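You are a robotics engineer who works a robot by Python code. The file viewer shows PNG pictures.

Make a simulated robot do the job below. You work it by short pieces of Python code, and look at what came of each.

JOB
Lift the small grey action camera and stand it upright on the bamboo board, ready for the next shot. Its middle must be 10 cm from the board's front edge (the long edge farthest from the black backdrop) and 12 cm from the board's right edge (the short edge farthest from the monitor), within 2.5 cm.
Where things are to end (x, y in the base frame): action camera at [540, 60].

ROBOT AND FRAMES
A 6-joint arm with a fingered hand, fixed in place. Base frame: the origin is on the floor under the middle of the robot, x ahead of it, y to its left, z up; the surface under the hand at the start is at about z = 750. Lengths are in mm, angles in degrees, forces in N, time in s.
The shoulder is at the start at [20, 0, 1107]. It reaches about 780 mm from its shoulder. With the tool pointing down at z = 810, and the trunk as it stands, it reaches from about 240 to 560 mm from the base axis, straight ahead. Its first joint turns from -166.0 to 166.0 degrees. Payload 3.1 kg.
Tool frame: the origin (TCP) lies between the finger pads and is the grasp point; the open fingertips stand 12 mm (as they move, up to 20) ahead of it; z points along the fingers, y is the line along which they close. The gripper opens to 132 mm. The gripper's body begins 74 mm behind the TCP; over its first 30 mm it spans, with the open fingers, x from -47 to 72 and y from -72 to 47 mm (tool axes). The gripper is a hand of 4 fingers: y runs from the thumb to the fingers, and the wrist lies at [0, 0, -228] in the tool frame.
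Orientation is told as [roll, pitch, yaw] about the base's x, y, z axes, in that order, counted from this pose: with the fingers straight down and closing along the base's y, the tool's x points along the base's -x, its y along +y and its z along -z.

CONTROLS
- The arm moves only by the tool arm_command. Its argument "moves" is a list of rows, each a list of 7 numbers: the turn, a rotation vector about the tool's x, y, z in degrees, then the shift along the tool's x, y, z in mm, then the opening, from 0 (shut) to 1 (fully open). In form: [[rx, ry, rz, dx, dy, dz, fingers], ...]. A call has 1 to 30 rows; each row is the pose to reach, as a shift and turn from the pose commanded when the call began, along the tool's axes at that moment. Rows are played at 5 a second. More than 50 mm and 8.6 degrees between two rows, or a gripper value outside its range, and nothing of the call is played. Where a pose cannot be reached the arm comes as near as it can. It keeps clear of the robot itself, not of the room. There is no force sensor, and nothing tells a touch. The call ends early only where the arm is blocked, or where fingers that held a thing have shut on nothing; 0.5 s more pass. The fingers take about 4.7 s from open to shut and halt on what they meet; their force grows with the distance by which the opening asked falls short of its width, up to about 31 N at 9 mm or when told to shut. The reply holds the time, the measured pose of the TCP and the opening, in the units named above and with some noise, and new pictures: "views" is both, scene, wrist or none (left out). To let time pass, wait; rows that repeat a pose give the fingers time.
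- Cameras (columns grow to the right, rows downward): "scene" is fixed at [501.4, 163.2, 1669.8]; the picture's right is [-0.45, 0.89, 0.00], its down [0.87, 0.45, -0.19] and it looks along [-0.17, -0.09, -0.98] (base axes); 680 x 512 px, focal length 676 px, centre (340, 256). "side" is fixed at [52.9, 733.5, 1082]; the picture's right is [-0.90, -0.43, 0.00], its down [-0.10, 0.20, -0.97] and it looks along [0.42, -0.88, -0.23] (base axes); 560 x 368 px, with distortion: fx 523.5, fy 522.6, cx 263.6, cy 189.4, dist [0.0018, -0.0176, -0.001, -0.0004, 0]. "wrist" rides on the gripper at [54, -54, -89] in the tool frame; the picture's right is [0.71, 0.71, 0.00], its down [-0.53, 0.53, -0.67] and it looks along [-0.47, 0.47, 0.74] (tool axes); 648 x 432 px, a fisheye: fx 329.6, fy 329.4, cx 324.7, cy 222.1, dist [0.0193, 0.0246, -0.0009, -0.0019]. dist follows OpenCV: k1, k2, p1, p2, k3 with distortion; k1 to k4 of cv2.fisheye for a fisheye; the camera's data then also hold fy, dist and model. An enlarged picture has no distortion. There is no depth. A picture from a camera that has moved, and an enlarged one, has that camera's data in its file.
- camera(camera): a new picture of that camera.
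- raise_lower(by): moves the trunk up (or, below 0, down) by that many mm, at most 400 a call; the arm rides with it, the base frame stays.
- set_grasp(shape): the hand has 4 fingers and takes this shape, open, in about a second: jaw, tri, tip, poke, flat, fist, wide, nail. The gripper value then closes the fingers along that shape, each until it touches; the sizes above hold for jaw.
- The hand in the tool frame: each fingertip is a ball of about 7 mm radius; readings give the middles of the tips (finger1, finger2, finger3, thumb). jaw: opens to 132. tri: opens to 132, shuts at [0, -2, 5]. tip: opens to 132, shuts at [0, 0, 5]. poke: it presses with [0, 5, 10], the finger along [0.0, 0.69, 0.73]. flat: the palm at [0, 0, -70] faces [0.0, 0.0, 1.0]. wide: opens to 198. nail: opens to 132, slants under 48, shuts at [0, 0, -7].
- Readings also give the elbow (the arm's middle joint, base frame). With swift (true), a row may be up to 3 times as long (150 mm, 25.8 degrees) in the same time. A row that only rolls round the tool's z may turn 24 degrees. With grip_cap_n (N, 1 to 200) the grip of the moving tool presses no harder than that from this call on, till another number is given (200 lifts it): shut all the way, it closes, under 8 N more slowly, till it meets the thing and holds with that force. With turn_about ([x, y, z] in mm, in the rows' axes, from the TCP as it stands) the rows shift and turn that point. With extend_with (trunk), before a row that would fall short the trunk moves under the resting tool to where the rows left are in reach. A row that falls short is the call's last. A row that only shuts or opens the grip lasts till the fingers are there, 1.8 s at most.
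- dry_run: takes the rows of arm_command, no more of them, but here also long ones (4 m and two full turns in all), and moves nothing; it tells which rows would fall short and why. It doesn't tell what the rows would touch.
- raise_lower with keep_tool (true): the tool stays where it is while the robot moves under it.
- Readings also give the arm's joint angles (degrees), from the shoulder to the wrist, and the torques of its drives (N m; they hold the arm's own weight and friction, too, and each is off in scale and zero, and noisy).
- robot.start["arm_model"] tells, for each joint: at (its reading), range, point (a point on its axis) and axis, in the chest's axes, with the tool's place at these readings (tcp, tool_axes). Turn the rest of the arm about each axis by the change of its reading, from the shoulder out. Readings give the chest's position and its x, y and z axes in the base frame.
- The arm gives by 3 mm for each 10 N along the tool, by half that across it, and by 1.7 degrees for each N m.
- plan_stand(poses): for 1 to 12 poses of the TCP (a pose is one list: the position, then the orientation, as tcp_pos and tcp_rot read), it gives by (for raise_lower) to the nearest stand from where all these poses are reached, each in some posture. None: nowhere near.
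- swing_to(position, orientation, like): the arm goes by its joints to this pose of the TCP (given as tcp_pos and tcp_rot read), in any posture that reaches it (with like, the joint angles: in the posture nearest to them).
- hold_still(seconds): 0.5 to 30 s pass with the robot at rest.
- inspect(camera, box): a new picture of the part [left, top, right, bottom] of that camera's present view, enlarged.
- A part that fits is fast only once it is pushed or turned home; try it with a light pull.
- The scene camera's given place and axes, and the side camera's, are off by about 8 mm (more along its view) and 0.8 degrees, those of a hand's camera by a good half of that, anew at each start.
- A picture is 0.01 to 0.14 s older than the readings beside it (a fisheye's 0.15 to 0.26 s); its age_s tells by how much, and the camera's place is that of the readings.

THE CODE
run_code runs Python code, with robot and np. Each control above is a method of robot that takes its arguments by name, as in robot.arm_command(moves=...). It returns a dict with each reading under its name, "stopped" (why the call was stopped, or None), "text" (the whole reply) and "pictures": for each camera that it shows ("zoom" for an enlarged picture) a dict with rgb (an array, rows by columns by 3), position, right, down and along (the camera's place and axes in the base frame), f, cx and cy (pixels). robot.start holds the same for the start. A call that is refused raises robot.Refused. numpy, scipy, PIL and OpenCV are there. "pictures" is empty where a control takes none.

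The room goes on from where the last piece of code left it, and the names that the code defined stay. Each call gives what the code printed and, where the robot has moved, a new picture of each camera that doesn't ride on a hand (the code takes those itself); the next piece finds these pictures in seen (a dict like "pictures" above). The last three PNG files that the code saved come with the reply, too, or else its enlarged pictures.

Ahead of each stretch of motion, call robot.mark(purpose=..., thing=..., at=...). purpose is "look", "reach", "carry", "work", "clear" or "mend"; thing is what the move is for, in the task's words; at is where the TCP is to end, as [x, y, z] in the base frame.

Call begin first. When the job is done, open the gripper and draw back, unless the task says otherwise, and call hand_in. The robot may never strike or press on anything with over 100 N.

Request:
begin()

```text
The code runs in /workdir/runs/start0.
t: 0.0
tcp_pos: [395.4, -22.1, 1050.4]
tcp_rot: [0.0, 0.1, -0.1]
grip_width: 131.8
shape: jaw
fingertips: [[71.8, 0.8, 4.7], [-0.1, 72.1, 5.3], [-72.1, -0.6, 4.6], [-0.6, -73.6, 4.2]]
joint angles: [3.6, 17.7, 0.0, 96.3, 0.0, 66.1, -93.6]
joint torques: [-0.66, -9.19, -0.1, -3.08, -0.05, 0.12, -0.03]
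elbow: [135.2, -8.7, 1357.0]
trunk travel left (down, up): [-231.0, 154.0]
chest position: [1.3, 1.1, 1106.8]
chest axes: [[1.0, 0.0004, -0.001], [-0.0004, 1.0, -0.0007], [0.001, 0.0007, 1.0]]
at 0 s; pictures: scene, side
```

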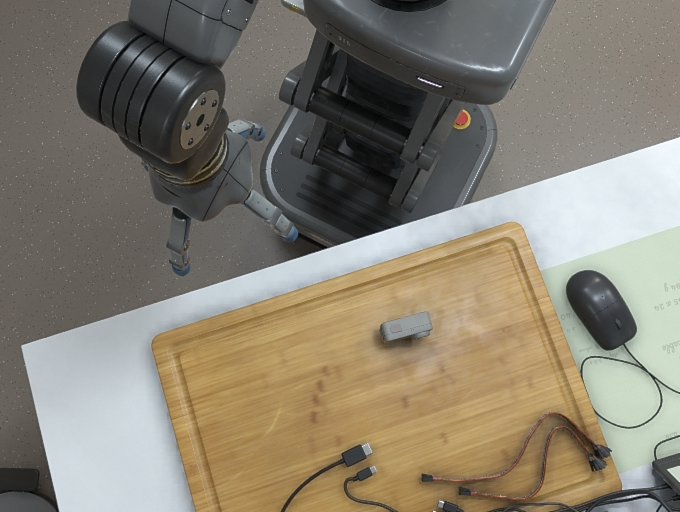

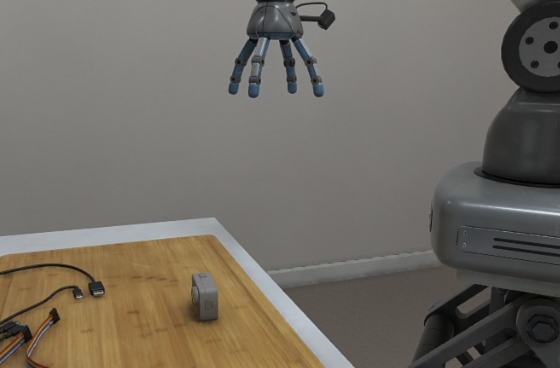

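```python
import numpy as np
from PIL import Image
print(robot.start.keys())
print(robot.start['arm_model'])
for k,v in robot.start['pictures'].items(): print(k,{a:b for a,b in v.items() if a!='rgb'})
z1=robot.inspect(camera='scene',box=[360,290,450,360])['pictures']['zoom']
z2=robot.inspect(camera='side',box=[160,260,250,330])['pictures']['zoom']
w0=robot.camera(camera='wrist')['pictures']['wrist']
for n,p in [('z1',z1),('z2',z2),('w0',w0)]:
    Image.fromarray(p['rgb']).save(n+'.png'); print(n,p['rgb'].shape,{a:b for a,b in p.items() if a!='rgb'})
```

```text
dict_keys(['stopped', 'text', 't', 'tcp_pos', 'tcp_rot', 'grip_width', 'shape', 'fingertips', 'joint angles', 'joint torques', 'elbow', 'trunk travel left (down, up)', 'chest position', 'chest axes', 'pictures', 'arm_model'])
{'at': [3.57, 17.65, 0.0, 96.28, 0.0, 66.07, -93.59], 'range': [[-164.0, 164.0], [-84.0, 118.0], [0.0, 0.0], [2.0, 147.0], [-164.0, 164.0], [-115.0, 115.0], [-172.0, 172.0]], 'point': [[19.0, -0.7, -150.4], [18.9, -0.8, 0.7], [43.7, -2.4, 79.3], [133.7, -8.1, 252.4], [226.2, -13.9, 248.1], [394.0, -24.3, 173.7], [394.1, -24.3, 103.7]], 'axis': [[0.001, 0.0007, -1.0], [0.0623, 0.9981, 0.0008], [0.0, 0.0, 0.0], [0.0623, 0.9981, 0.0008], [0.9127, -0.0566, -0.4047], [0.0622, 0.9981, 0.0007], [0.001, 0.0006, -1.0]], 'slides': [False, False, False, False, False, False, False], 'tcp': [394.2, -24.2, -54.2], 'tool_axes': [[-1.0, -0.0004, -0.001], [-0.0004, 1.0, 0.0006], [0.001, 0.0006, -1.0]]}
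scene {'position': array([ 501.4,  163.2, 1669.8]), 'right': array([-0.4547,  0.8906,  0.    ]), 'down': array([ 0.8743,  0.4464, -0.1908]), 'along': array([-0.1699, -0.0868, -0.9816]), 'f': 675.5, 'cx': 340.0, 'cy': 256.0, 'age_s': 0.067}
wrist {'position': array([ 343.2,  -76.3, 1139.3]), 'right': array([-0.7082,  0.7061,  0.    ]), 'down': array([0.5255, 0.527 , 0.6679]), 'along': array([ 0.4716,  0.473 , -0.7443]), 'f': 329.6, 'cx': 324.7, 'cy': 222.1, 'fy': 329.4, 'dist': array([ 0.0193,  0.0246, -0.0009, -0.0019]), 'model': 'fisheye', 'age_s': 0.208}
side {'position': array([  52.9,  733.5, 1082. ]), 'right': array([-0.9029, -0.4299,  0.    ]), 'down': array([-0.0968,  0.2033, -0.9743]), 'along': array([ 0.4189, -0.8797, -0.2252]), 'f': 523.5, 'cx': 263.6, 'cy': 189.4, 'fy': 522.6, 'dist': array([ 0.0018, -0.0176, -0.001 , -0.0004,  0.    ]), 'model': 'radial', 'age_s': 0.075}
z1 (512, 680, 3) {'position': array([ 501.4,  163.2, 1669.8]), 'right': array([-0.4547,  0.8906,  0.    ]), 'down': array([ 0.8743,  0.4464, -0.1908]), 'along': array([-0.1699, -0.0868, -0.9816]), 'f': 4940.8, 'cx': -135.4, 'cy': -248.7, 'age_s': 0.067}
z2 (369, 560, 3) {'position': array([  52.9,  733.5, 1082. ]), 'right': array([-0.9029, -0.4299,  0.    ]), 'down': array([-0.0968,  0.2033, -0.9743]), 'along': array([ 0.4189, -0.8797, -0.2252]), 'f': 2752.0, 'cx': 587.9, 'cy': -371.9, 'age_s': 0.075}
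w0 (432, 648, 3) {'position': array([ 343.2,  -76.3, 1139.3]), 'right': array([-0.7082,  0.7061,  0.    ]), 'down': array([0.5255, 0.527 , 0.6679]), 'along': array([ 0.4716,  0.473 , -0.7443]), 'f': 329.6, 'cx': 324.7, 'cy': 222.1, 'fy': 329.4, 'dist': array([ 0.0193,  0.0246, -0.0009, -0.0019]), 'model': 'fisheye', 'age_s': 0.208}
at 0 s; pictures: z1.png, z2.png, w0.png
```

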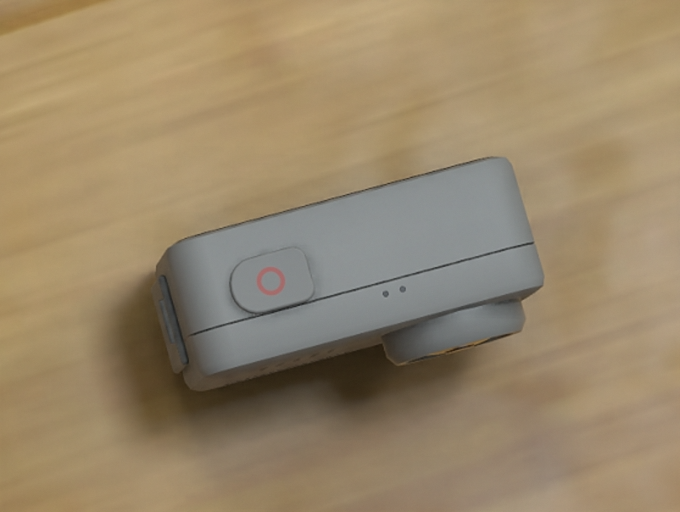

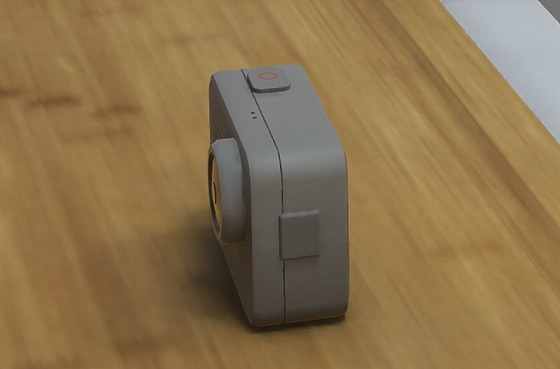

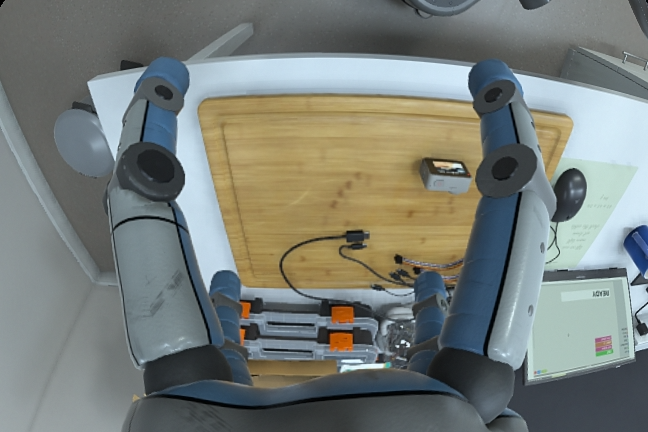

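```python
import cv2
def ray(p,u,v):
    f=p['f'];fy=p.get('fy',f)
    K=np.array([[f,0,p['cx']],[0,fy,p['cy']],[0,0,1.]])
    pt=np.array([[[u,v]]],float)
    if p.get('model')=='fisheye': x,y=cv2.fisheye.undistortPoints(pt,K,np.array(p['dist'],float))[0,0]
    elif p.get('model')=='radial': x,y=cv2.undistortPoints(pt,K,np.array(p['dist'],float))[0,0]
    else: x,y=(u-p['cx'])/f,(v-p['cy'])/fy
    d=x*np.array(p['right'])+y*np.array(p['down'])+np.array(p['along'])
    return np.array(p['position'],float),d/np.linalg.norm(d)
def onz(p,u,v,z):
    o,d=ray(p,u,v); return o+d*(z-o[2])/d[2]
def tri(*rs):
    A=np.zeros((3,3));b=np.zeros(3)
    for o,d in rs:
        M=np.eye(3)-np.outer(d,d);A+=M;b+=M@o
    X=np.linalg.solve(A,b)
    return X,[float(np.linalg.norm((np.eye(3)-np.outer(d,d))@(X-o))) for o,d in rs]
def proj(p,X):
    X=np.atleast_2d(X).astype(float)-p['position']
    C=np.stack([X@p['right'],X@p['down'],X@p['along']],1)
    f=p['f'];fy=p.get('fy',f)
    K=np.array([[f,0,p['cx']],[0,fy,p['cy']],[0,0,1.]])
    if p.get('model')=='fisheye': return cv2.fisheye.projectPoints(C[None],np.zeros(3),np.zeros(3),K,np.array(p['dist'],float))[0].reshape(-1,2)
    return cv2.projectPoints(C,np.zeros(3),np.zeros(3),K,np.array(p.get('dist',np.zeros(5)),float))[0].reshape(-1,2)
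np.set_printoptions(precision=1,suppress=True)
S=robot.start['pictures']['scene'];D=robot.start['pictures']['side']
print('button',tri(ray(z1,271,281),ray(z2,267,76)))
print('mic',tri(ray(z1,394,291.5),ray(z2,254,115)))
print('table corner',tri(ray(S,22,346),ray(D,214,218),ray(w0,88,81)))
print('board corner',tri(ray(S,153,338),ray(D,213,235),ray(w0,200,100)))
for z in (750,765,770):
    print(z,[onz(S,*q,z) for q in [(150,336),(521,219),(622,485),(194,511),(22,346)]])
z3=robot.inspect(camera='wrist',box=[400,140,490,210])['pictures']['zoom']
z4=robot.inspect(camera='scene',box=[130,300,400,510])['pictures']['zoom']
z5=robot.inspect(camera='side',box=[0,200,300,368])['pictures']['zoom']
for n,p in [('z3',z3),('z4',z4),('z5',z5)]:
    Image.fromarray(p['rgb']).save(n+'.png')
```

```text
button (array([402.7, 190.7, 819.5]), [2.8131013633547886, 2.8131013633549102])
mic (array([394.4, 210.3, 818.2]), [2.986683082628762, 2.9866830826289292])
table corner (array([ 643. , -242.6,  750.2]), [5.28349879910674, 3.3232849201670995, 6.663728731992341])
board corner (array([552. , -88.6, 767.8]), [5.294594753472194, 3.092126763046708, 6.137152824469839])
750 [array([557.8, -97.3, 750. ]), array([179.7, 283.8, 750. ]), array([445.7, 546.8, 750. ]), array([727. ,  66.5, 750. ]), array([ 648.1, -244.7,  750. ])]
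765 [array([556.8, -93.1, 765. ]), array([185. , 281.9, 765. ]), array([446.6, 540.5, 765. ]), array([723.3,  68.1, 765. ]), array([ 645.7, -238.1,  765. ])]
770 [array([556.5, -91.7, 770. ]), array([186.7, 281.2, 770. ]), array([446.9, 538.4, 770. ]), array([722.1,  68.6, 770. ]), array([ 644.9, -235.8,  770. ])]
at 0 s; pictures: z3.png, z4.png, z5.png
```

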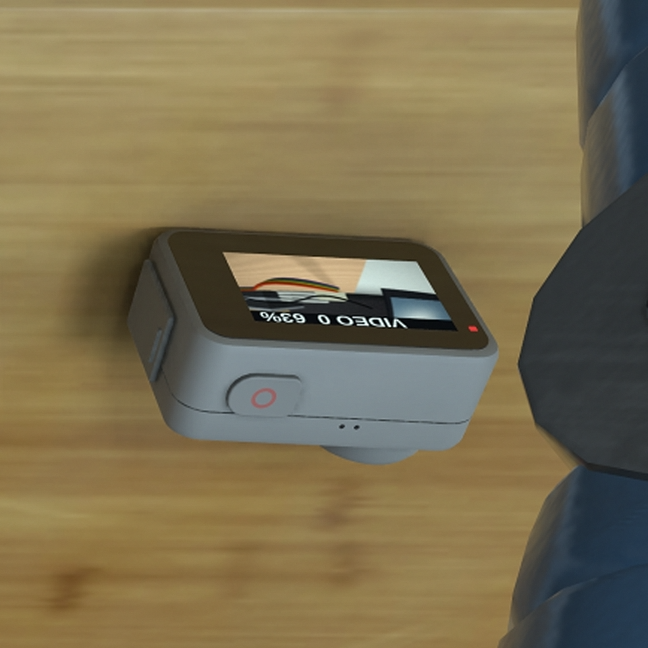

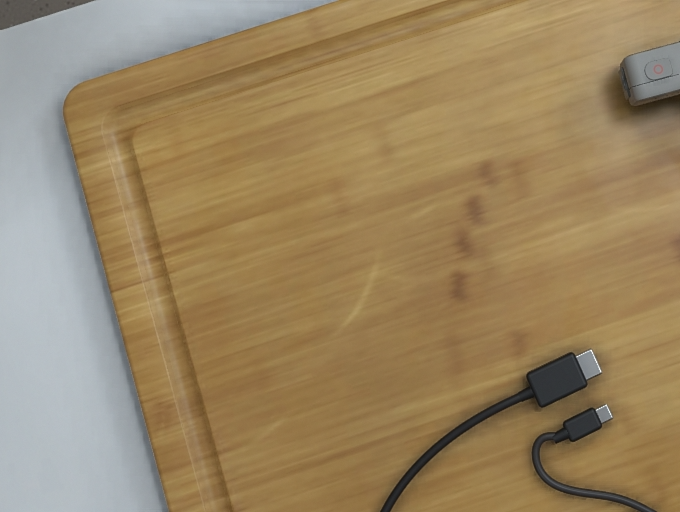

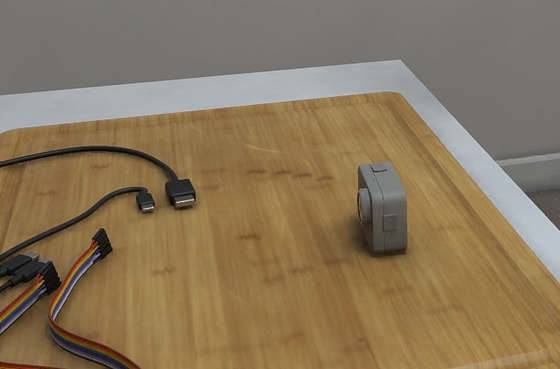

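```python
print('button',tri(ray(z1,271,281),ray(z2,267,76),ray(z3,264,397)))
print('button s+w',tri(ray(z1,271,281),ray(z3,264,397)))
print('button d+w',tri(ray(z2,267,76),ray(z3,264,397)))
print('mic',tri(ray(z1,394,291.5),ray(z2,254,115),ray(z3,349,427)))
zt=817
for n,q in dict(seamL=(190,335),seamR=(535,243),backL=(185,240),backR=(495,157),frontL=(210,376),frontR=(535,288),lensL=(393,366),lensR=(524,331),mic=(394,291.5),btn=(271,281)).items():
    print(n,onz(z1,*q,zt))
a=onz(z1,330,297,zt);b=onz(z1,510,249,zt);print('heading',np.degrees(np.arctan2(*(b-a)[[1,0]])))
a=onz(z3,235,345,zt);b=onz(z3,475,356,zt);print('heading w',np.degrees(np.arctan2(*(b-a)[[1,0]])),a,b)
print(robot.plan_stand(poses=[[400,197,800,0,0,-48],[546,54,800,0,0,-48],[546,54,860,0,0,-48],[546,54,920,0,0,-48]])['text'])
z6=robot.inspect(camera='side',box=[210,0,350,110])['pictures']['zoom']
z7=robot.inspect(camera='scene',box=[130,100,330,290])['pictures']['zoom']
for n,p in [('z6',z6),('z7',z7)]:
    Image.fromarray(p['rgb']).save(n+'.png')
```

```text
button (array([403. , 188.5, 816.6]), [4.294845637556259, 2.837443929444706, 3.0417222025006896])
button s+w (array([403.7, 192.7, 806.7]), [0.16373716214901637, 0.16373716214896014])
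button d+w (array([402.6, 184.5, 817.3]), [0.7022062458216949, 0.7022062458217978])
mic (array([394.9, 208. , 815.2]), [4.438838670888009, 3.0231915441813046, 3.0392585471486195])
seamL [419.4 184.1 817. ]
seamR [378.2 230.1 817. ]
backL [405.2 176.1 817. ]
backR [367.9 217.5 817. ]
frontL [424.1 190.3 817. ]
frontR [385.2 233.4 817. ]
lensL [408.3 217.5 817. ]
lensR [392.7 234.9 817. ]
mic [396.7 212.1 817. ]
btn [404.7 192.4 817. ]
heading 131.87324342859662
heading w 132.00836130442173 [399.5 169.8 817. ] [368.2 204.5 817. ]
by: None
at 0 s; pictures: scene, side, z6.png, z7.png
```

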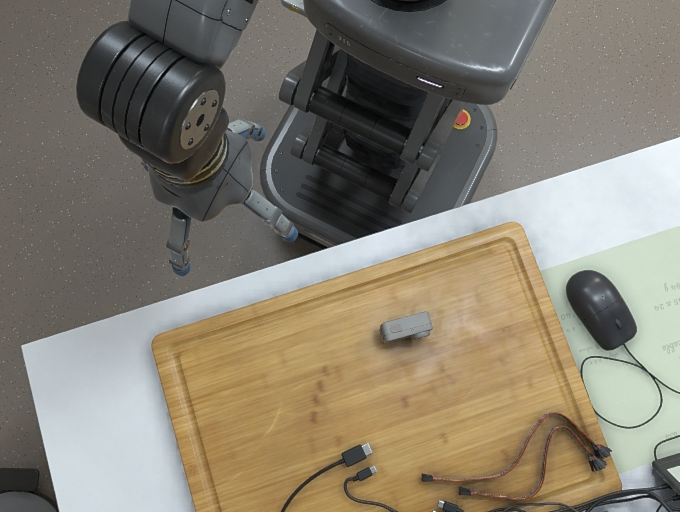

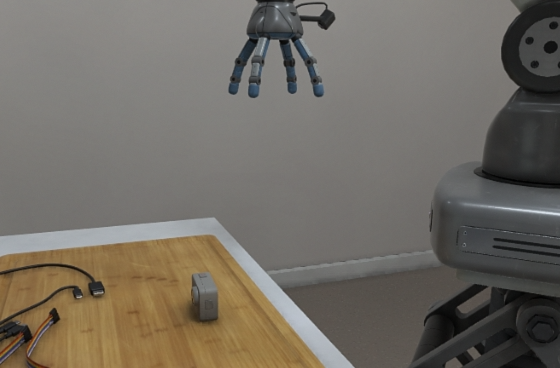

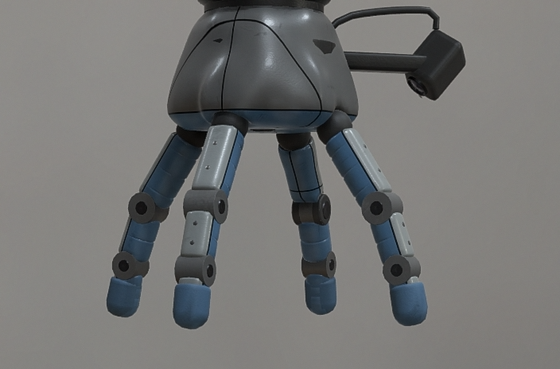

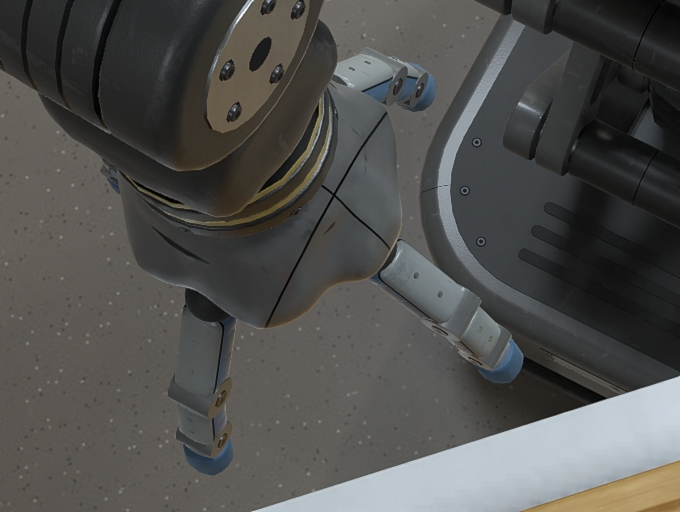

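```python
from scipy.spatial.transform import Rotation as Rot
R0=np.diag([-1.,1,-1])
def Rm(rpy): return Rot.from_euler('xyz',rpy,degrees=True).as_matrix()@R0
cmd_p=np.array(robot.start['tcp_pos'],float);cmd_R=Rm([0,0,0])
def row(p,R,g,p0=None,Ra=None):
    p0=cmd_p if p0 is None else p0;Ra=cmd_R if Ra is None else Ra
    return [*map(float,Rot.from_matrix(Ra.T@R).as_rotvec(degrees=True)),*map(float,Ra.T@(np.array(p,float)-p0)),float(g)]
for P in [[400,197,800],[400,197,870],[546,54,800],[546,54,830],[546,54,860],[540,60,800],[535,60,800]]:
    print(P,robot.plan_stand(poses=[P+[0,0,-48]])['text'],'|',robot.dry_run(moves=[row(P,Rm([0,0,-48]),1)])['text'])
tips=np.array(robot.start['fingertips'])@Rm(robot.start['tcp_rot']).T+cmd_p
print(tips);print(proj(z6,tips));print(proj(z7,tips));print(proj(w0,tips))
```

```text
[400, 197, 800] by: 0.0 | every row is in reach
fingertips at the last pose, as now bent (base frame): [[352.0, 249.0, 796.0], [453.0, 244.0, 796.0], [448.0, 142.0, 796.0], [346.0, 147.0, 796.0]]
[400, 197, 870] by: 0.0 | every row is in reach
fingertips at the last pose, as now bent (base frame): [[352.0, 249.0, 866.0], [453.0, 244.0, 866.0], [448.0, 142.0, 866.0], [346.0, 147.0, 866.0]]
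[546, 54, 800] by: None | every row is in reach
fingertips at the last pose, as now bent (base frame): [[498.0, 106.0, 796.0], [599.0, 101.0, 796.0], [594.0, -1.0, 796.0], [492.0, 4.0, 796.0]]
[546, 54, 830] by: None | every row is in reach
fingertips at the last pose, as now bent (base frame): [[498.0, 106.0, 826.0], [599.0, 101.0, 826.0], [594.0, -1.0, 826.0], [492.0, 4.0, 826.0]]
[546, 54, 860] by: None | every row is in reach
fingertips at the last pose, as now bent (base frame): [[498.0, 106.0, 856.0], [599.0, 101.0, 856.0], [594.0, -1.0, 856.0], [492.0, 4.0, 856.0]]
[540, 60, 800] by: None | every row is in reach
fingertips at the last pose, as now bent (base frame): [[492.0, 112.0, 796.0], [593.0, 107.0, 796.0], [588.0, 5.0, 796.0], [486.0, 10.0, 796.0]]
[535, 60, 800] by: -100.0 | every row is in reach
fingertips at the last pose, as now bent (base frame): [[487.0, 112.0, 796.0], [588.0, 107.0, 796.0], [583.0, 5.0, 796.0], [481.0, 10.0, 796.0]]
[[ 323.6  -21.2 1045.8]
 [ 395.6   50.  1045.1]
 [ 467.5  -22.8 1045.7]
 [ 395.9  -95.7 1046.2]]
[[403.9 312.9]
 [188.5 318.2]
 [122.9 307.2]
 [318.2 303.1]]
[[406.1  92.4]
 [486.7 352.7]
 [205.4 438.7]
 [127.  172.5]]
[[497.3  79.4]
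 [430.8 285.6]
 [221.4 285.7]
 [155.5  73.7]]
at 0 s; pictures: scene, side
```

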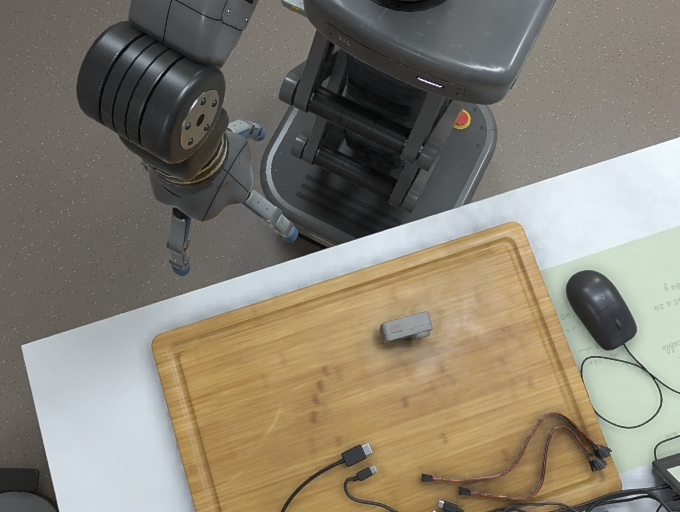

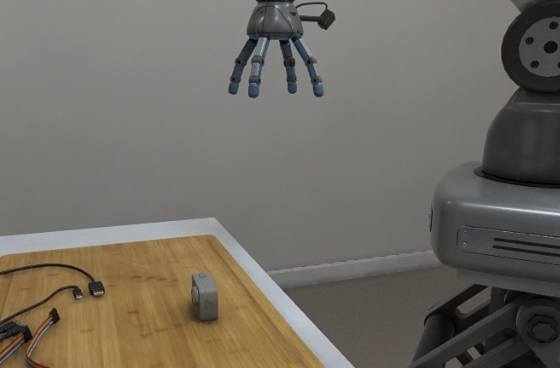

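```python
cmd_p=np.array([395.4,-23.2,1050.9]);cmd_g=1.0
def ease(t): return t*t*(3-2*t)
def go(ctrl,R=None,g=None,n=10,**kw):
    """Bezier path from the commanded pose through control points, eased."""
    global cmd_p,cmd_R,cmd_g
    R=cmd_R if R is None else R; g=cmd_g if g is None else g
    P=[cmd_p]+[np.array(c,float) for c in ctrl]
    rv=Rot.from_matrix(cmd_R.T@R).as_rotvec()
    rows=[]
    for i in range(1,n+1):
        s=ease(i/n);Q=list(P)
        while len(Q)>1: Q=[a*(1-s)+b*s for a,b in zip(Q,Q[1:])]
        rows.append(row(Q[0],cmd_R@Rot.from_rotvec(rv*s).as_matrix(),cmd_g+(g-cmd_g)*i/n))
    r=robot.arm_command(moves=rows,**kw)
    cmd_p,cmd_R,cmd_g=P[-1],R,g
    print(r['text']);return r
robot.mark(purpose='reach',thing='action camera',at=[398,192,808])
print(robot.set_grasp(shape='tip')['text'])
r=go([[398,192,960],[398,192,858]],Rm([0,0,-48]),0.47,n=14)
w1=robot.camera(camera='wrist')['pictures']['wrist']
Image.fromarray(w1['rgb']).save('w1.png')
c=proj(w1,[393,198,795])[0];print(c)
zw=robot.inspect(camera='wrist',box=[int(c[0]-100),int(c[1]-80),int(c[0]+100),int(c[1]+120)])['pictures']['zoom']
zs=robot.inspect(camera='side',box=[130,215,290,330])['pictures']['zoom']
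Image.fromarray(zw['rgb']).save('zw.png');Image.fromarray(zs['rgb']).save('zs.png')
```

```text
t: 0.9
tcp_pos: [395.5, -22.1, 1050.3]
tcp_rot: [-0.1, 0.1, -0.1]
grip_width: 131.9
shape: tip
fingertips: [[96.5, 0.2, -8.6], [-0.1, 72.1, 5.3], [-96.0, -0.1, -8.6], [-0.6, -73.6, 4.2]]
joint angles: [3.5, 17.7, 0.0, 96.2, -0.1, 66.1, -93.5]
joint torques: [-0.65, -9.28, 0.02, -2.92, -0.05, 0.12, -0.01]
elbow: [135.2, -8.7, 1357.0]
trunk travel left (down, up): [-231.0, 154.0]
chest position: [1.3, 1.1, 1106.8]
chest axes: [[1.0, -0.0001, -0.001], [0.0001, 1.0, -0.0007], [0.001, 0.0007, 1.0]]
t: 4.8
tcp_pos: [397.7, 190.8, 859.9]
tcp_rot: [0.1, -0.3, -47.8]
grip_width: 62.1
shape: tip
fingertips: [[96.5, 0.2, -8.6], [-0.4, 37.8, 5.2], [-96.0, -0.1, -8.6], [0.8, -37.0, 5.0]]
joint angles: [-26.9, 46.1, 0.0, 93.5, -0.3, 40.1, -15.0]
joint torques: [-0.84, -12.5, -0.03, -1.86, -0.01, 0.09, -0.02]
elbow: [218.5, 103.2, 1271.7]
joints allow a turn about the tool's z of: [180.0, -150.0]
trunk travel left (down, up): [-231.0, 154.0]
chest position: [0.7, 1.2, 1106.5]
chest axes: [[1.0, 0.0, -0.0012], [0.0, 1.0, -0.0013], [0.0012, 0.0013, 1.0]]
[334.2 121.3]
at 5 s; pictures: scene, side, w1.png, zw.png, zs.png
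```

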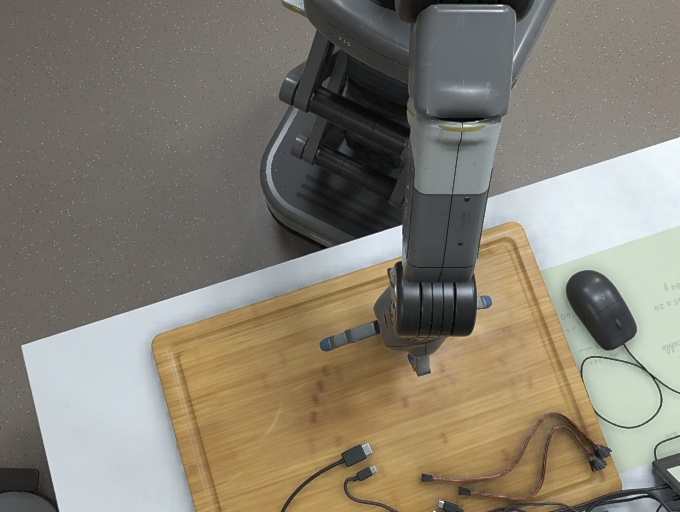

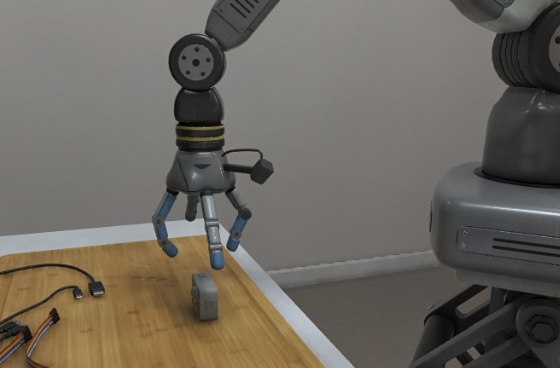

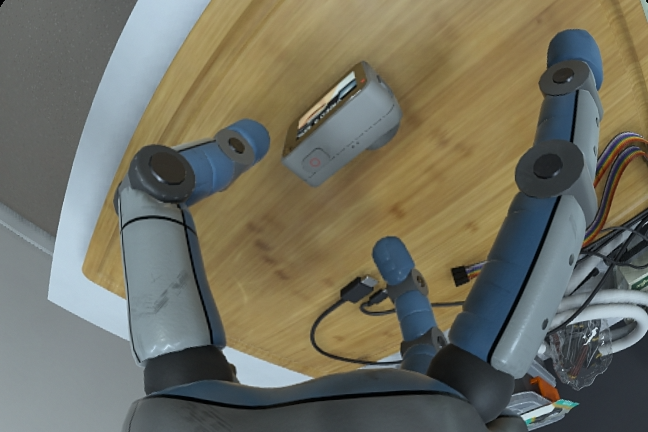

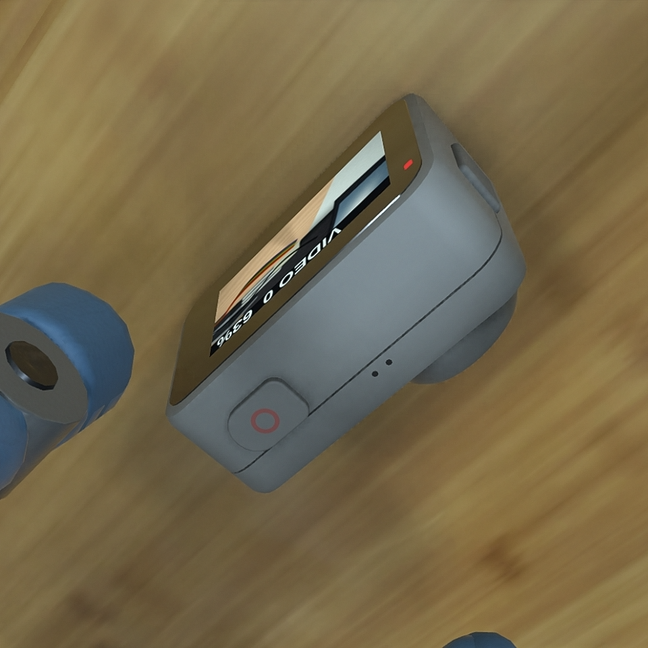

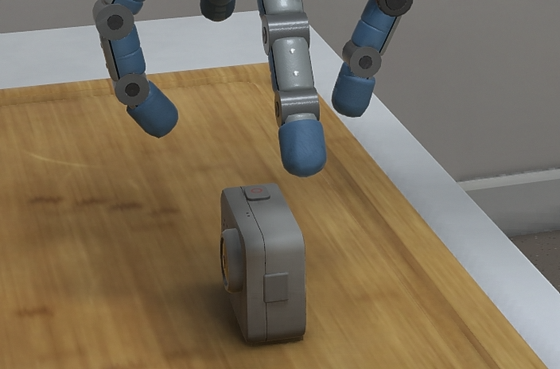

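```python
Rt=Rm(r['tcp_rot']);tp=np.array(r['tcp_pos'])
tips=np.array(r['fingertips'])@Rt.T+tp
print(tips);print(proj(zs,tips));print(proj(w1,tips));print(proj(zw,tips));print(proj(seen['scene'],tips))
print('btn w+side',tri(ray(zw,265,420),ray(z2,267,76)))
print('btn w+w0',tri(ray(zw,265,420),ray(z3,264,397)))
print('mic w+side',tri(ray(zw,382,368),ray(z2,254,115)))
print('mic w+w0',tri(ray(zw,382,368),ray(z3,349,427)))
e=np.array([np.cos(np.radians(132)),np.sin(np.radians(132)),0]);nn=np.array([e[1],-e[0],0])
en=lambda X:np.array([X@e,X@nn,X[2]])
print('tcp',en(tp))
for z in (813,815,817):
    print(z,'mic',en(onz(zw,382,368,z)),'btn',en(onz(zw,265,420,z+1.5)),'seam',en(onz(zw,310,414,z)),en(onz(zw,470,279,z)),'ends',en(onz(zw,234,473,z-4)),en(onz(zw,501,228,z-6)))
print('scene mic',en(onz(z1,394,291.5,815)),'btn',en(onz(z1,271,281,816.5)),'ends',en(onz(z1,190,335,809)),en(onz(z1,535,243,809)),'back',en(onz(z1,340,194,815)),'front',en(onz(z1,340,341,814)),'lens',en(onz(z1,393,366,799)),en(onz(z1,524,331,799)))
# base of the camera as seen from the side
for q in [(285,324),(281,170),(298,211),(298,257)]:
    o,d=ray(z2,*q);E=en(onz(zw,501,228,809))[0];print(q,en(o+d*(E-o@e)/(d@e)))
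```

```text
[[333.  262.4 868. ]
 [426.  215.9 854.8]
 [462.1 119.6 869. ]
 [369.8 166.5 854.8]]
[[305.9 165.3]
 [162.4 120.3]
 [218.6  13. ]
 [347.5 103. ]]
[[574.   40.4]
 [381.8 253.6]
 [187.6 325.5]
 [238.  139.8]]
[[1260.7 -115.7]
 [ 456.1  681.9]
 [-133.8  912.4]
 [  34.8  347. ]]
[[478.1 297.9]
 [407.9 350.5]
 [322.3 339.9]
 [391.6 290.4]]
btn w+side (array([401.4, 188.5, 819.6]), [0.521017430632853, 0.5210174306327247])
btn w+w0 (array([403.8, 187.7, 814.1]), [1.4193732025540664, 1.4193732025541155])
mic w+side (array([393.8, 206.9, 817.7]), [0.751591693065549, 0.7515916930657387])
mic w+w0 (array([395.7, 206.9, 813.2]), [1.3819682211895494, 1.3819682211896327])
tcp [-124.3  423.2  859.9]
813 mic [-111.6  434.1  813. ] btn [-131.1  427.   814.5] seam [-125.7  432.1  813. ] [-92.6 432.2 813. ] ends [-145.5  433.   809. ] [-85.5 431.8 807. ]
815 mic [-111.   433.2  815. ] btn [-130.2  426.2  816.5] seam [-124.9  431.2  815. ] [-92.3 431.3 815. ] ends [-144.4  432.2  811. ] [-85.2 431.  809. ]
817 mic [-110.4  432.2  817. ] btn [-129.3  425.3  818.5] seam [-124.   430.3  817. ] [-91.9 430.4 817. ] ends [-143.4  431.3  813. ] [-85.  430.1 811. ]
scene mic [-107.6  436.6  815. ] btn [-127.8  429.5  816.5] ends [-143.2  434.4  809. ] [-80.8 434.5 809. ] back [-112.  418.  815.] front [-118.9  442.4  814. ] lens [-109.4  448.3  799. ] [-85.5 448.3 799. ]
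(285, 324) [-85.2 428.5 774. ]
(281, 170) [-85.2 428.4 813.3]
(298, 211) [-85.2 424.7 802.4]
(298, 257) [-85.2 424.9 790.7]
at 5 s; pictures: none, as the robot has not moved
```

```python
off=tp-cmd_p;print(off)
G=-123.8*e+424.5*nn+np.array([0,0,807.]);print(G)
robot.mark(purpose='reach',thing='action camera',at=[float(round(v)) for v in G])
r=go([G-off],g=0.33,n=6)
r=go([cmd_p],g=0.0,n=1,grip_cap_n=22)
def look(box,Xc):
    global zw,zs
    w=robot.camera(camera='wrist')['pictures']['wrist'];c=proj(w,Xc)[0]
    zw=robot.inspect(camera='wrist',box=[int(c[0]-130),max(0,int(c[1]-110)),int(c[0]+130),int(c[1]+150)])['pictures']['zoom']
    zs=robot.inspect(camera='side',box=box)['pictures']['zoom']
    Image.fromarray(zw['rgb']).save('zw.png');Image.fromarray(zs['rgb']).save('zs.png')
look([140,240,280,332],[393,198,795])
```

```text
[-0.3 -1.2  1.9]
[398.3 192.  807. ]
t: 6.5
tcp_pos: [398.6, 192.7, 806.7]
tcp_rot: [0.0, -0.2, -47.8]
grip_width: 43.8
shape: tip
fingertips: [[95.5, 0.3, -8.1], [-0.2, 27.9, 4.6], [-94.6, 0.4, -8.1], [0.6, -29.3, 4.9]]
joint angles: [-27.0, 54.3, 0.0, 91.4, -0.3, 34.1, -14.9]
joint torques: [-0.68, -13.29, -0.01, -1.54, -0.02, 0.08, -0.02]
elbow: [236.2, 111.4, 1242.3]
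joints allow a turn about the tool's z of: [180.0, -150.0]
trunk travel left (down, up): [-231.0, 154.0]
chest position: [0.8, 1.3, 1106.5]
chest axes: [[1.0, 0.0, -0.0013], [0.0, 1.0, -0.0013], [0.0013, 0.0013, 1.0]]
t: 8.2
tcp_pos: [398.6, 192.7, 806.5]
tcp_rot: [0.0, -0.2, -47.8]
grip_width: 20.5
shape: tip
fingertips: [[88.7, 0.1, -2.2], [-0.3, 16.6, 4.5], [-88.1, -0.7, -2.6], [-0.1, -14.5, 4.0]]
joint angles: [-27.0, 54.3, 0.0, 91.5, -0.3, 34.1, -14.9]
joint torques: [-0.72, -13.24, -0.01, -1.97, -0.04, 0.15, -0.01]
elbow: [236.2, 111.4, 1242.3]
joints allow a turn about the tool's z of: [180.0, -150.0]
trunk travel left (down, up): [-231.0, 154.0]
chest position: [0.9, 1.3, 1106.5]
chest axes: [[1.0, 0.0, -0.0013], [0.0, 1.0, -0.0014], [0.0013, 0.0014, 1.0]]
at 8 s; pictures: scene, side, zw.png, zs.png
```

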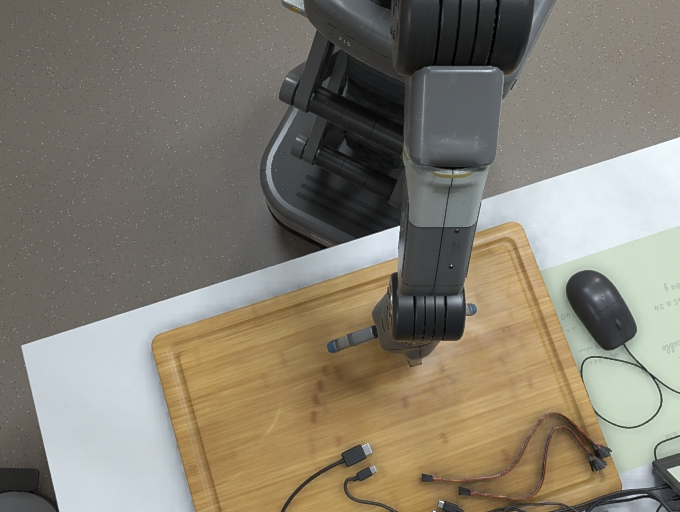

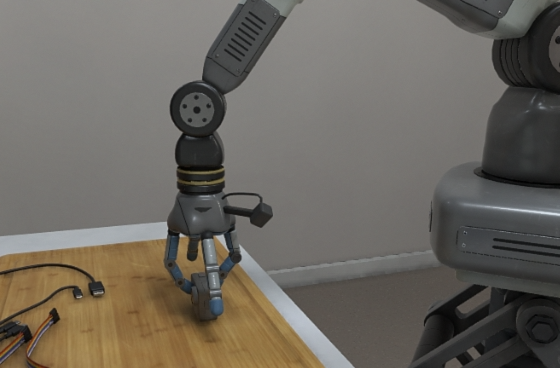

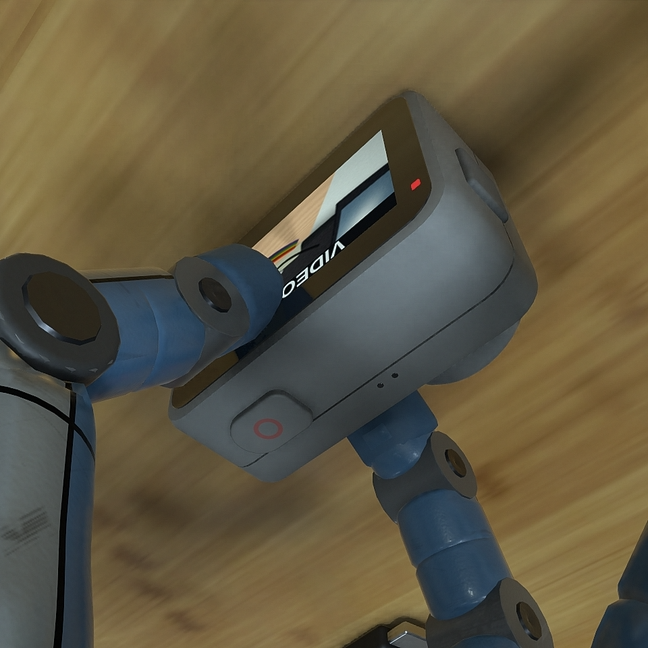

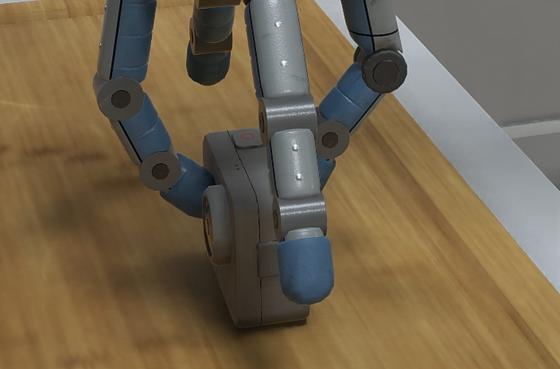

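```python
zw_g=zw;Gc=cmd_p.copy();Gm=np.array(r['tcp_pos'])
T=np.array([540,60,Gm[2]])-7.5*e
print(T)
robot.mark(purpose='carry',thing='action camera',at=[float(round(v)) for v in T])
r=go([cmd_p+[0,0,35],cmd_p+[8,-8,55]],n=6)
look([130,200,290,332],np.array([393,198,795])+[8,-8,55])
```

```text
[545.   54.4 806.5]
t: 10.0
tcp_pos: [407.7, 185.1, 861.8]
tcp_rot: [0.0, -0.2, -47.8]
grip_width: 20.4
shape: tip
fingertips: [[76.0, 0.1, 4.0], [-0.3, 16.6, 4.5], [-76.2, -0.4, 3.1], [-0.1, -14.5, 4.0]]
joint angles: [-25.5, 46.6, 0.0, 92.0, -0.3, 41.2, -16.5]
joint torques: [-0.58, -12.26, 0.07, -2.66, 0.01, 0.07, -0.02]
elbow: [222.7, 96.3, 1270.4]
joints allow a turn about the tool's z of: [190.0, -150.0]
trunk travel left (down, up): [-231.0, 154.0]
chest position: [0.8, 1.2, 1106.5]
chest axes: [[1.0, 0.0, -0.0013], [0.0, 1.0, -0.0013], [0.0013, 0.0013, 1.0]]
at 10 s; pictures: scene, side, zw.png, zs.png
```

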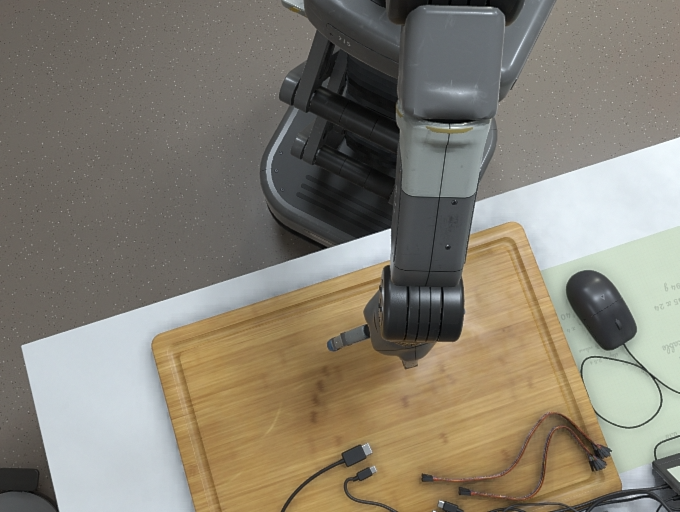

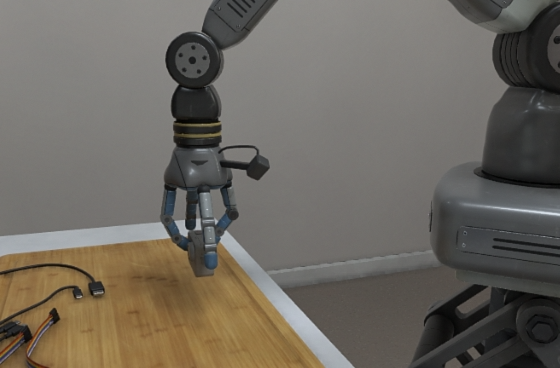

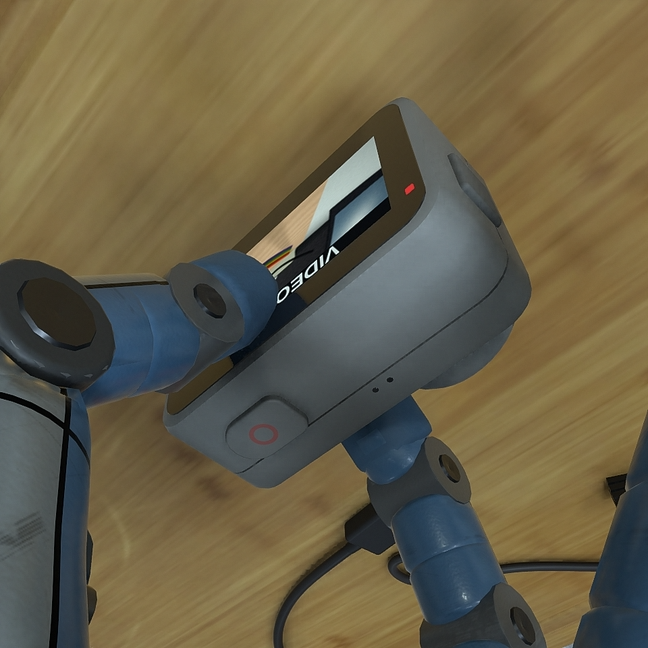

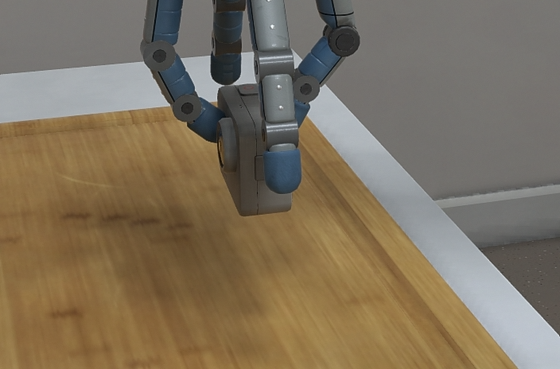

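```python
import time
a=robot.camera(camera='wrist');print(a['text'])
time.sleep(0.5)
b=robot.camera(camera='wrist');print(b['text'])
Image.fromarray(np.vstack([a['pictures']['wrist']['rgb'],b['pictures']['wrist']['rgb']])).save('ww.png')
off=np.array(r['tcp_pos'])-cmd_p;print(off)
print(robot.dry_run(moves=[row(T-off+[0,0,h],cmd_R,0) for h in (55,20,0,-2)])['text'])
```

```text
taken
taken
[ 1.1 -0.1  1.7]
every row is in reach
fingertips at the last pose, as now bent (base frame): [[493.0, 111.0, 799.0], [556.0, 65.0, 798.0], [595.0, -2.0, 799.0], [533.0, 44.0, 799.0]]
at 10 s; pictures: scene, side, ww.png
```

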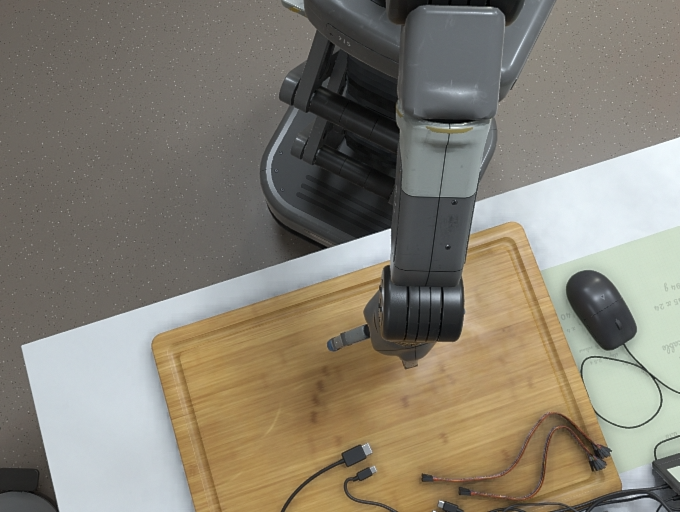

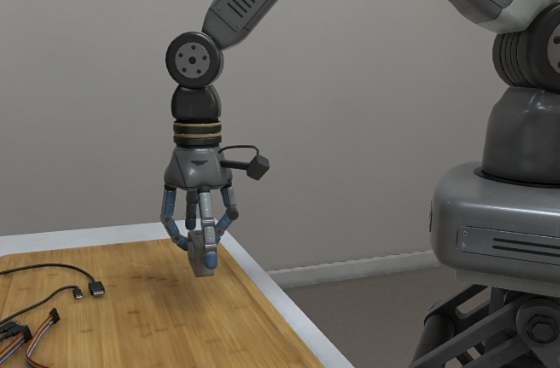

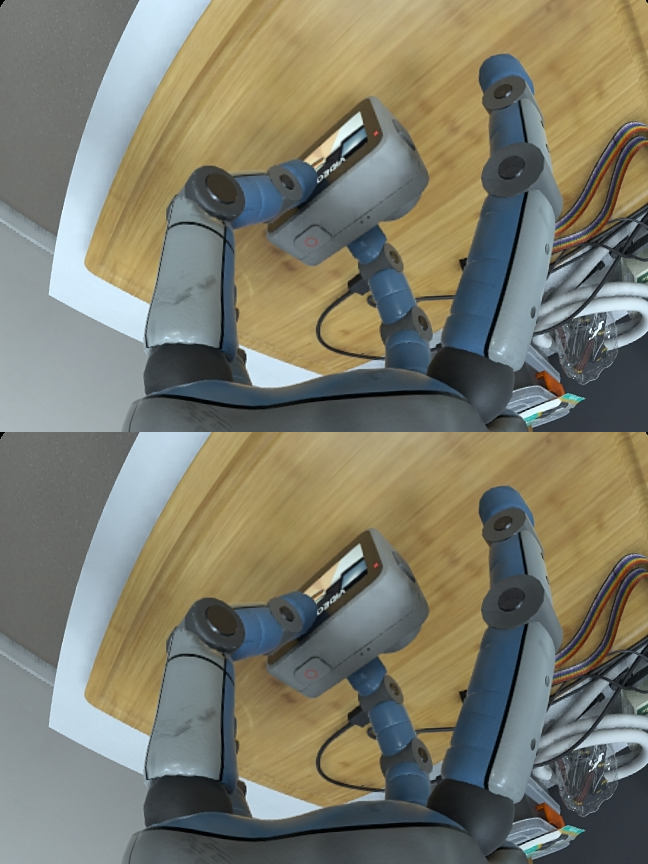

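```python
Tc=T-off
r=go([Tc+[-25,25,60],Tc+[0,0,60],Tc+[0,0,8]],n=12)
off=np.array(r['tcp_pos'])-cmd_p;print(off)
assert r['stopped'] is None and r['grip_width']>18
r=go([[Tc[0],Tc[1],T[2]-off[2]-0.5]],n=3)
look([70,205,220,315],np.array([540,60,795]))
```

```text
t: 12.7
tcp_pos: [544.5, 53.3, 814.3]
tcp_rot: [-0.2, -0.1, -47.9]
grip_width: 20.4
shape: tip
fingertips: [[76.0, 0.1, 4.0], [-0.3, 16.6, 4.5], [-76.2, -0.4, 3.1], [-0.1, -14.5, 4.0]]
joint angles: [-5.8, 74.5, 0.0, 45.0, -0.1, 60.4, -36.3]
joint torques: [-1.03, -15.86, -0.03, -2.9, -0.03, 0.05, 0.02]
elbow: [296.3, 27.0, 1147.8]
joints allow a turn about the tool's z of: [200.0, -130.0]
trunk travel left (down, up): [-231.0, 154.0]
chest position: [2.1, 0.8, 1105.6]
chest axes: [[1.0, 0.0, -0.0018], [0.0, 1.0, -0.0009], [0.0018, 0.0009, 1.0]]
[ 0.6 -1.3  1.5]
t: 13.7
tcp_pos: [544.0, 54.8, 806.0]
tcp_rot: [-0.2, -0.1, -47.9]
grip_width: 20.5
shape: tip
fingertips: [[76.0, 0.1, 4.0], [-0.3, 16.6, 4.5], [-76.2, -0.4, 3.1], [-0.1, -14.5, 4.0]]
joint angles: [-5.9, 75.6, 0.0, 44.7, -0.1, 59.7, -36.2]
joint torques: [-0.95, -15.53, 0.1, -3.2, 0.0, 0.18, -0.01]
elbow: [292.8, 27.5, 1143.3]
joints allow a turn about the tool's z of: [200.0, -130.0]
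trunk travel left (down, up): [-231.0, 154.0]
chest position: [2.1, 0.8, 1105.6]
chest axes: [[1.0, 0.0, -0.0017], [0.0, 1.0, -0.0009], [0.0017, 0.0009, 1.0]]
at 14 s; pictures: scene, side, zw.png, zs.png
```

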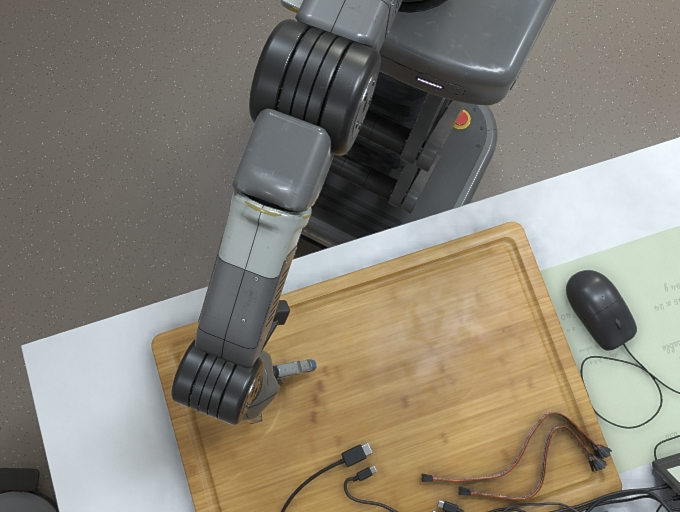

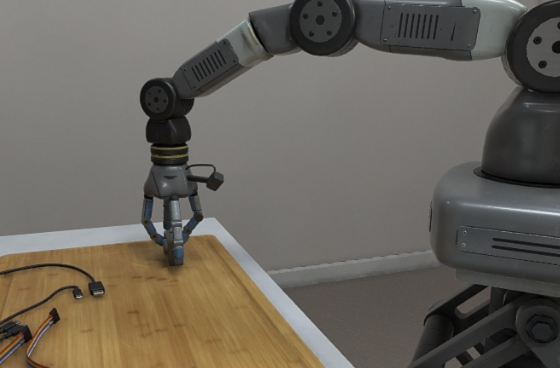

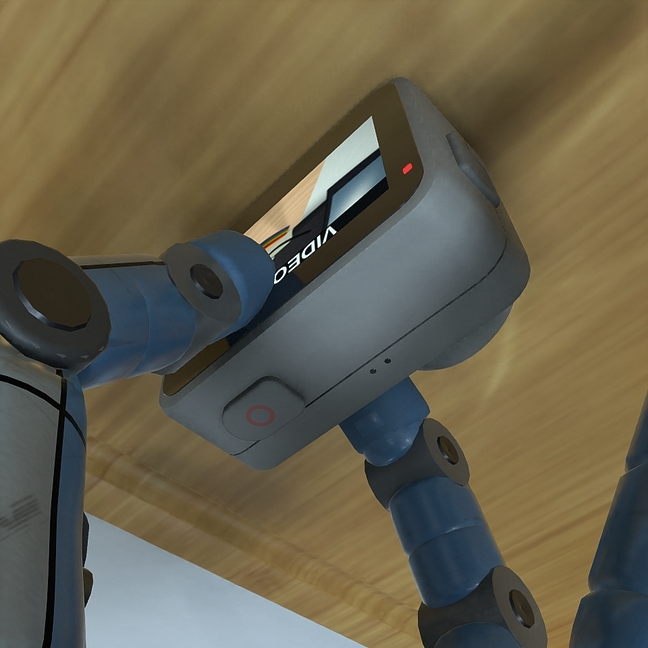

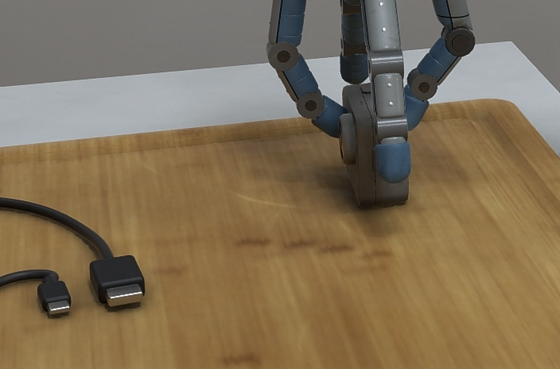

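```python
zf=robot.inspect(camera='side',box=[145,235,205,280])['pictures']['zoom']
Image.fromarray(zf['rgb']).resize((1120,738),Image.LANCZOS).save('zf.png')
```

```text
at 14 s; pictures: zf.png
```

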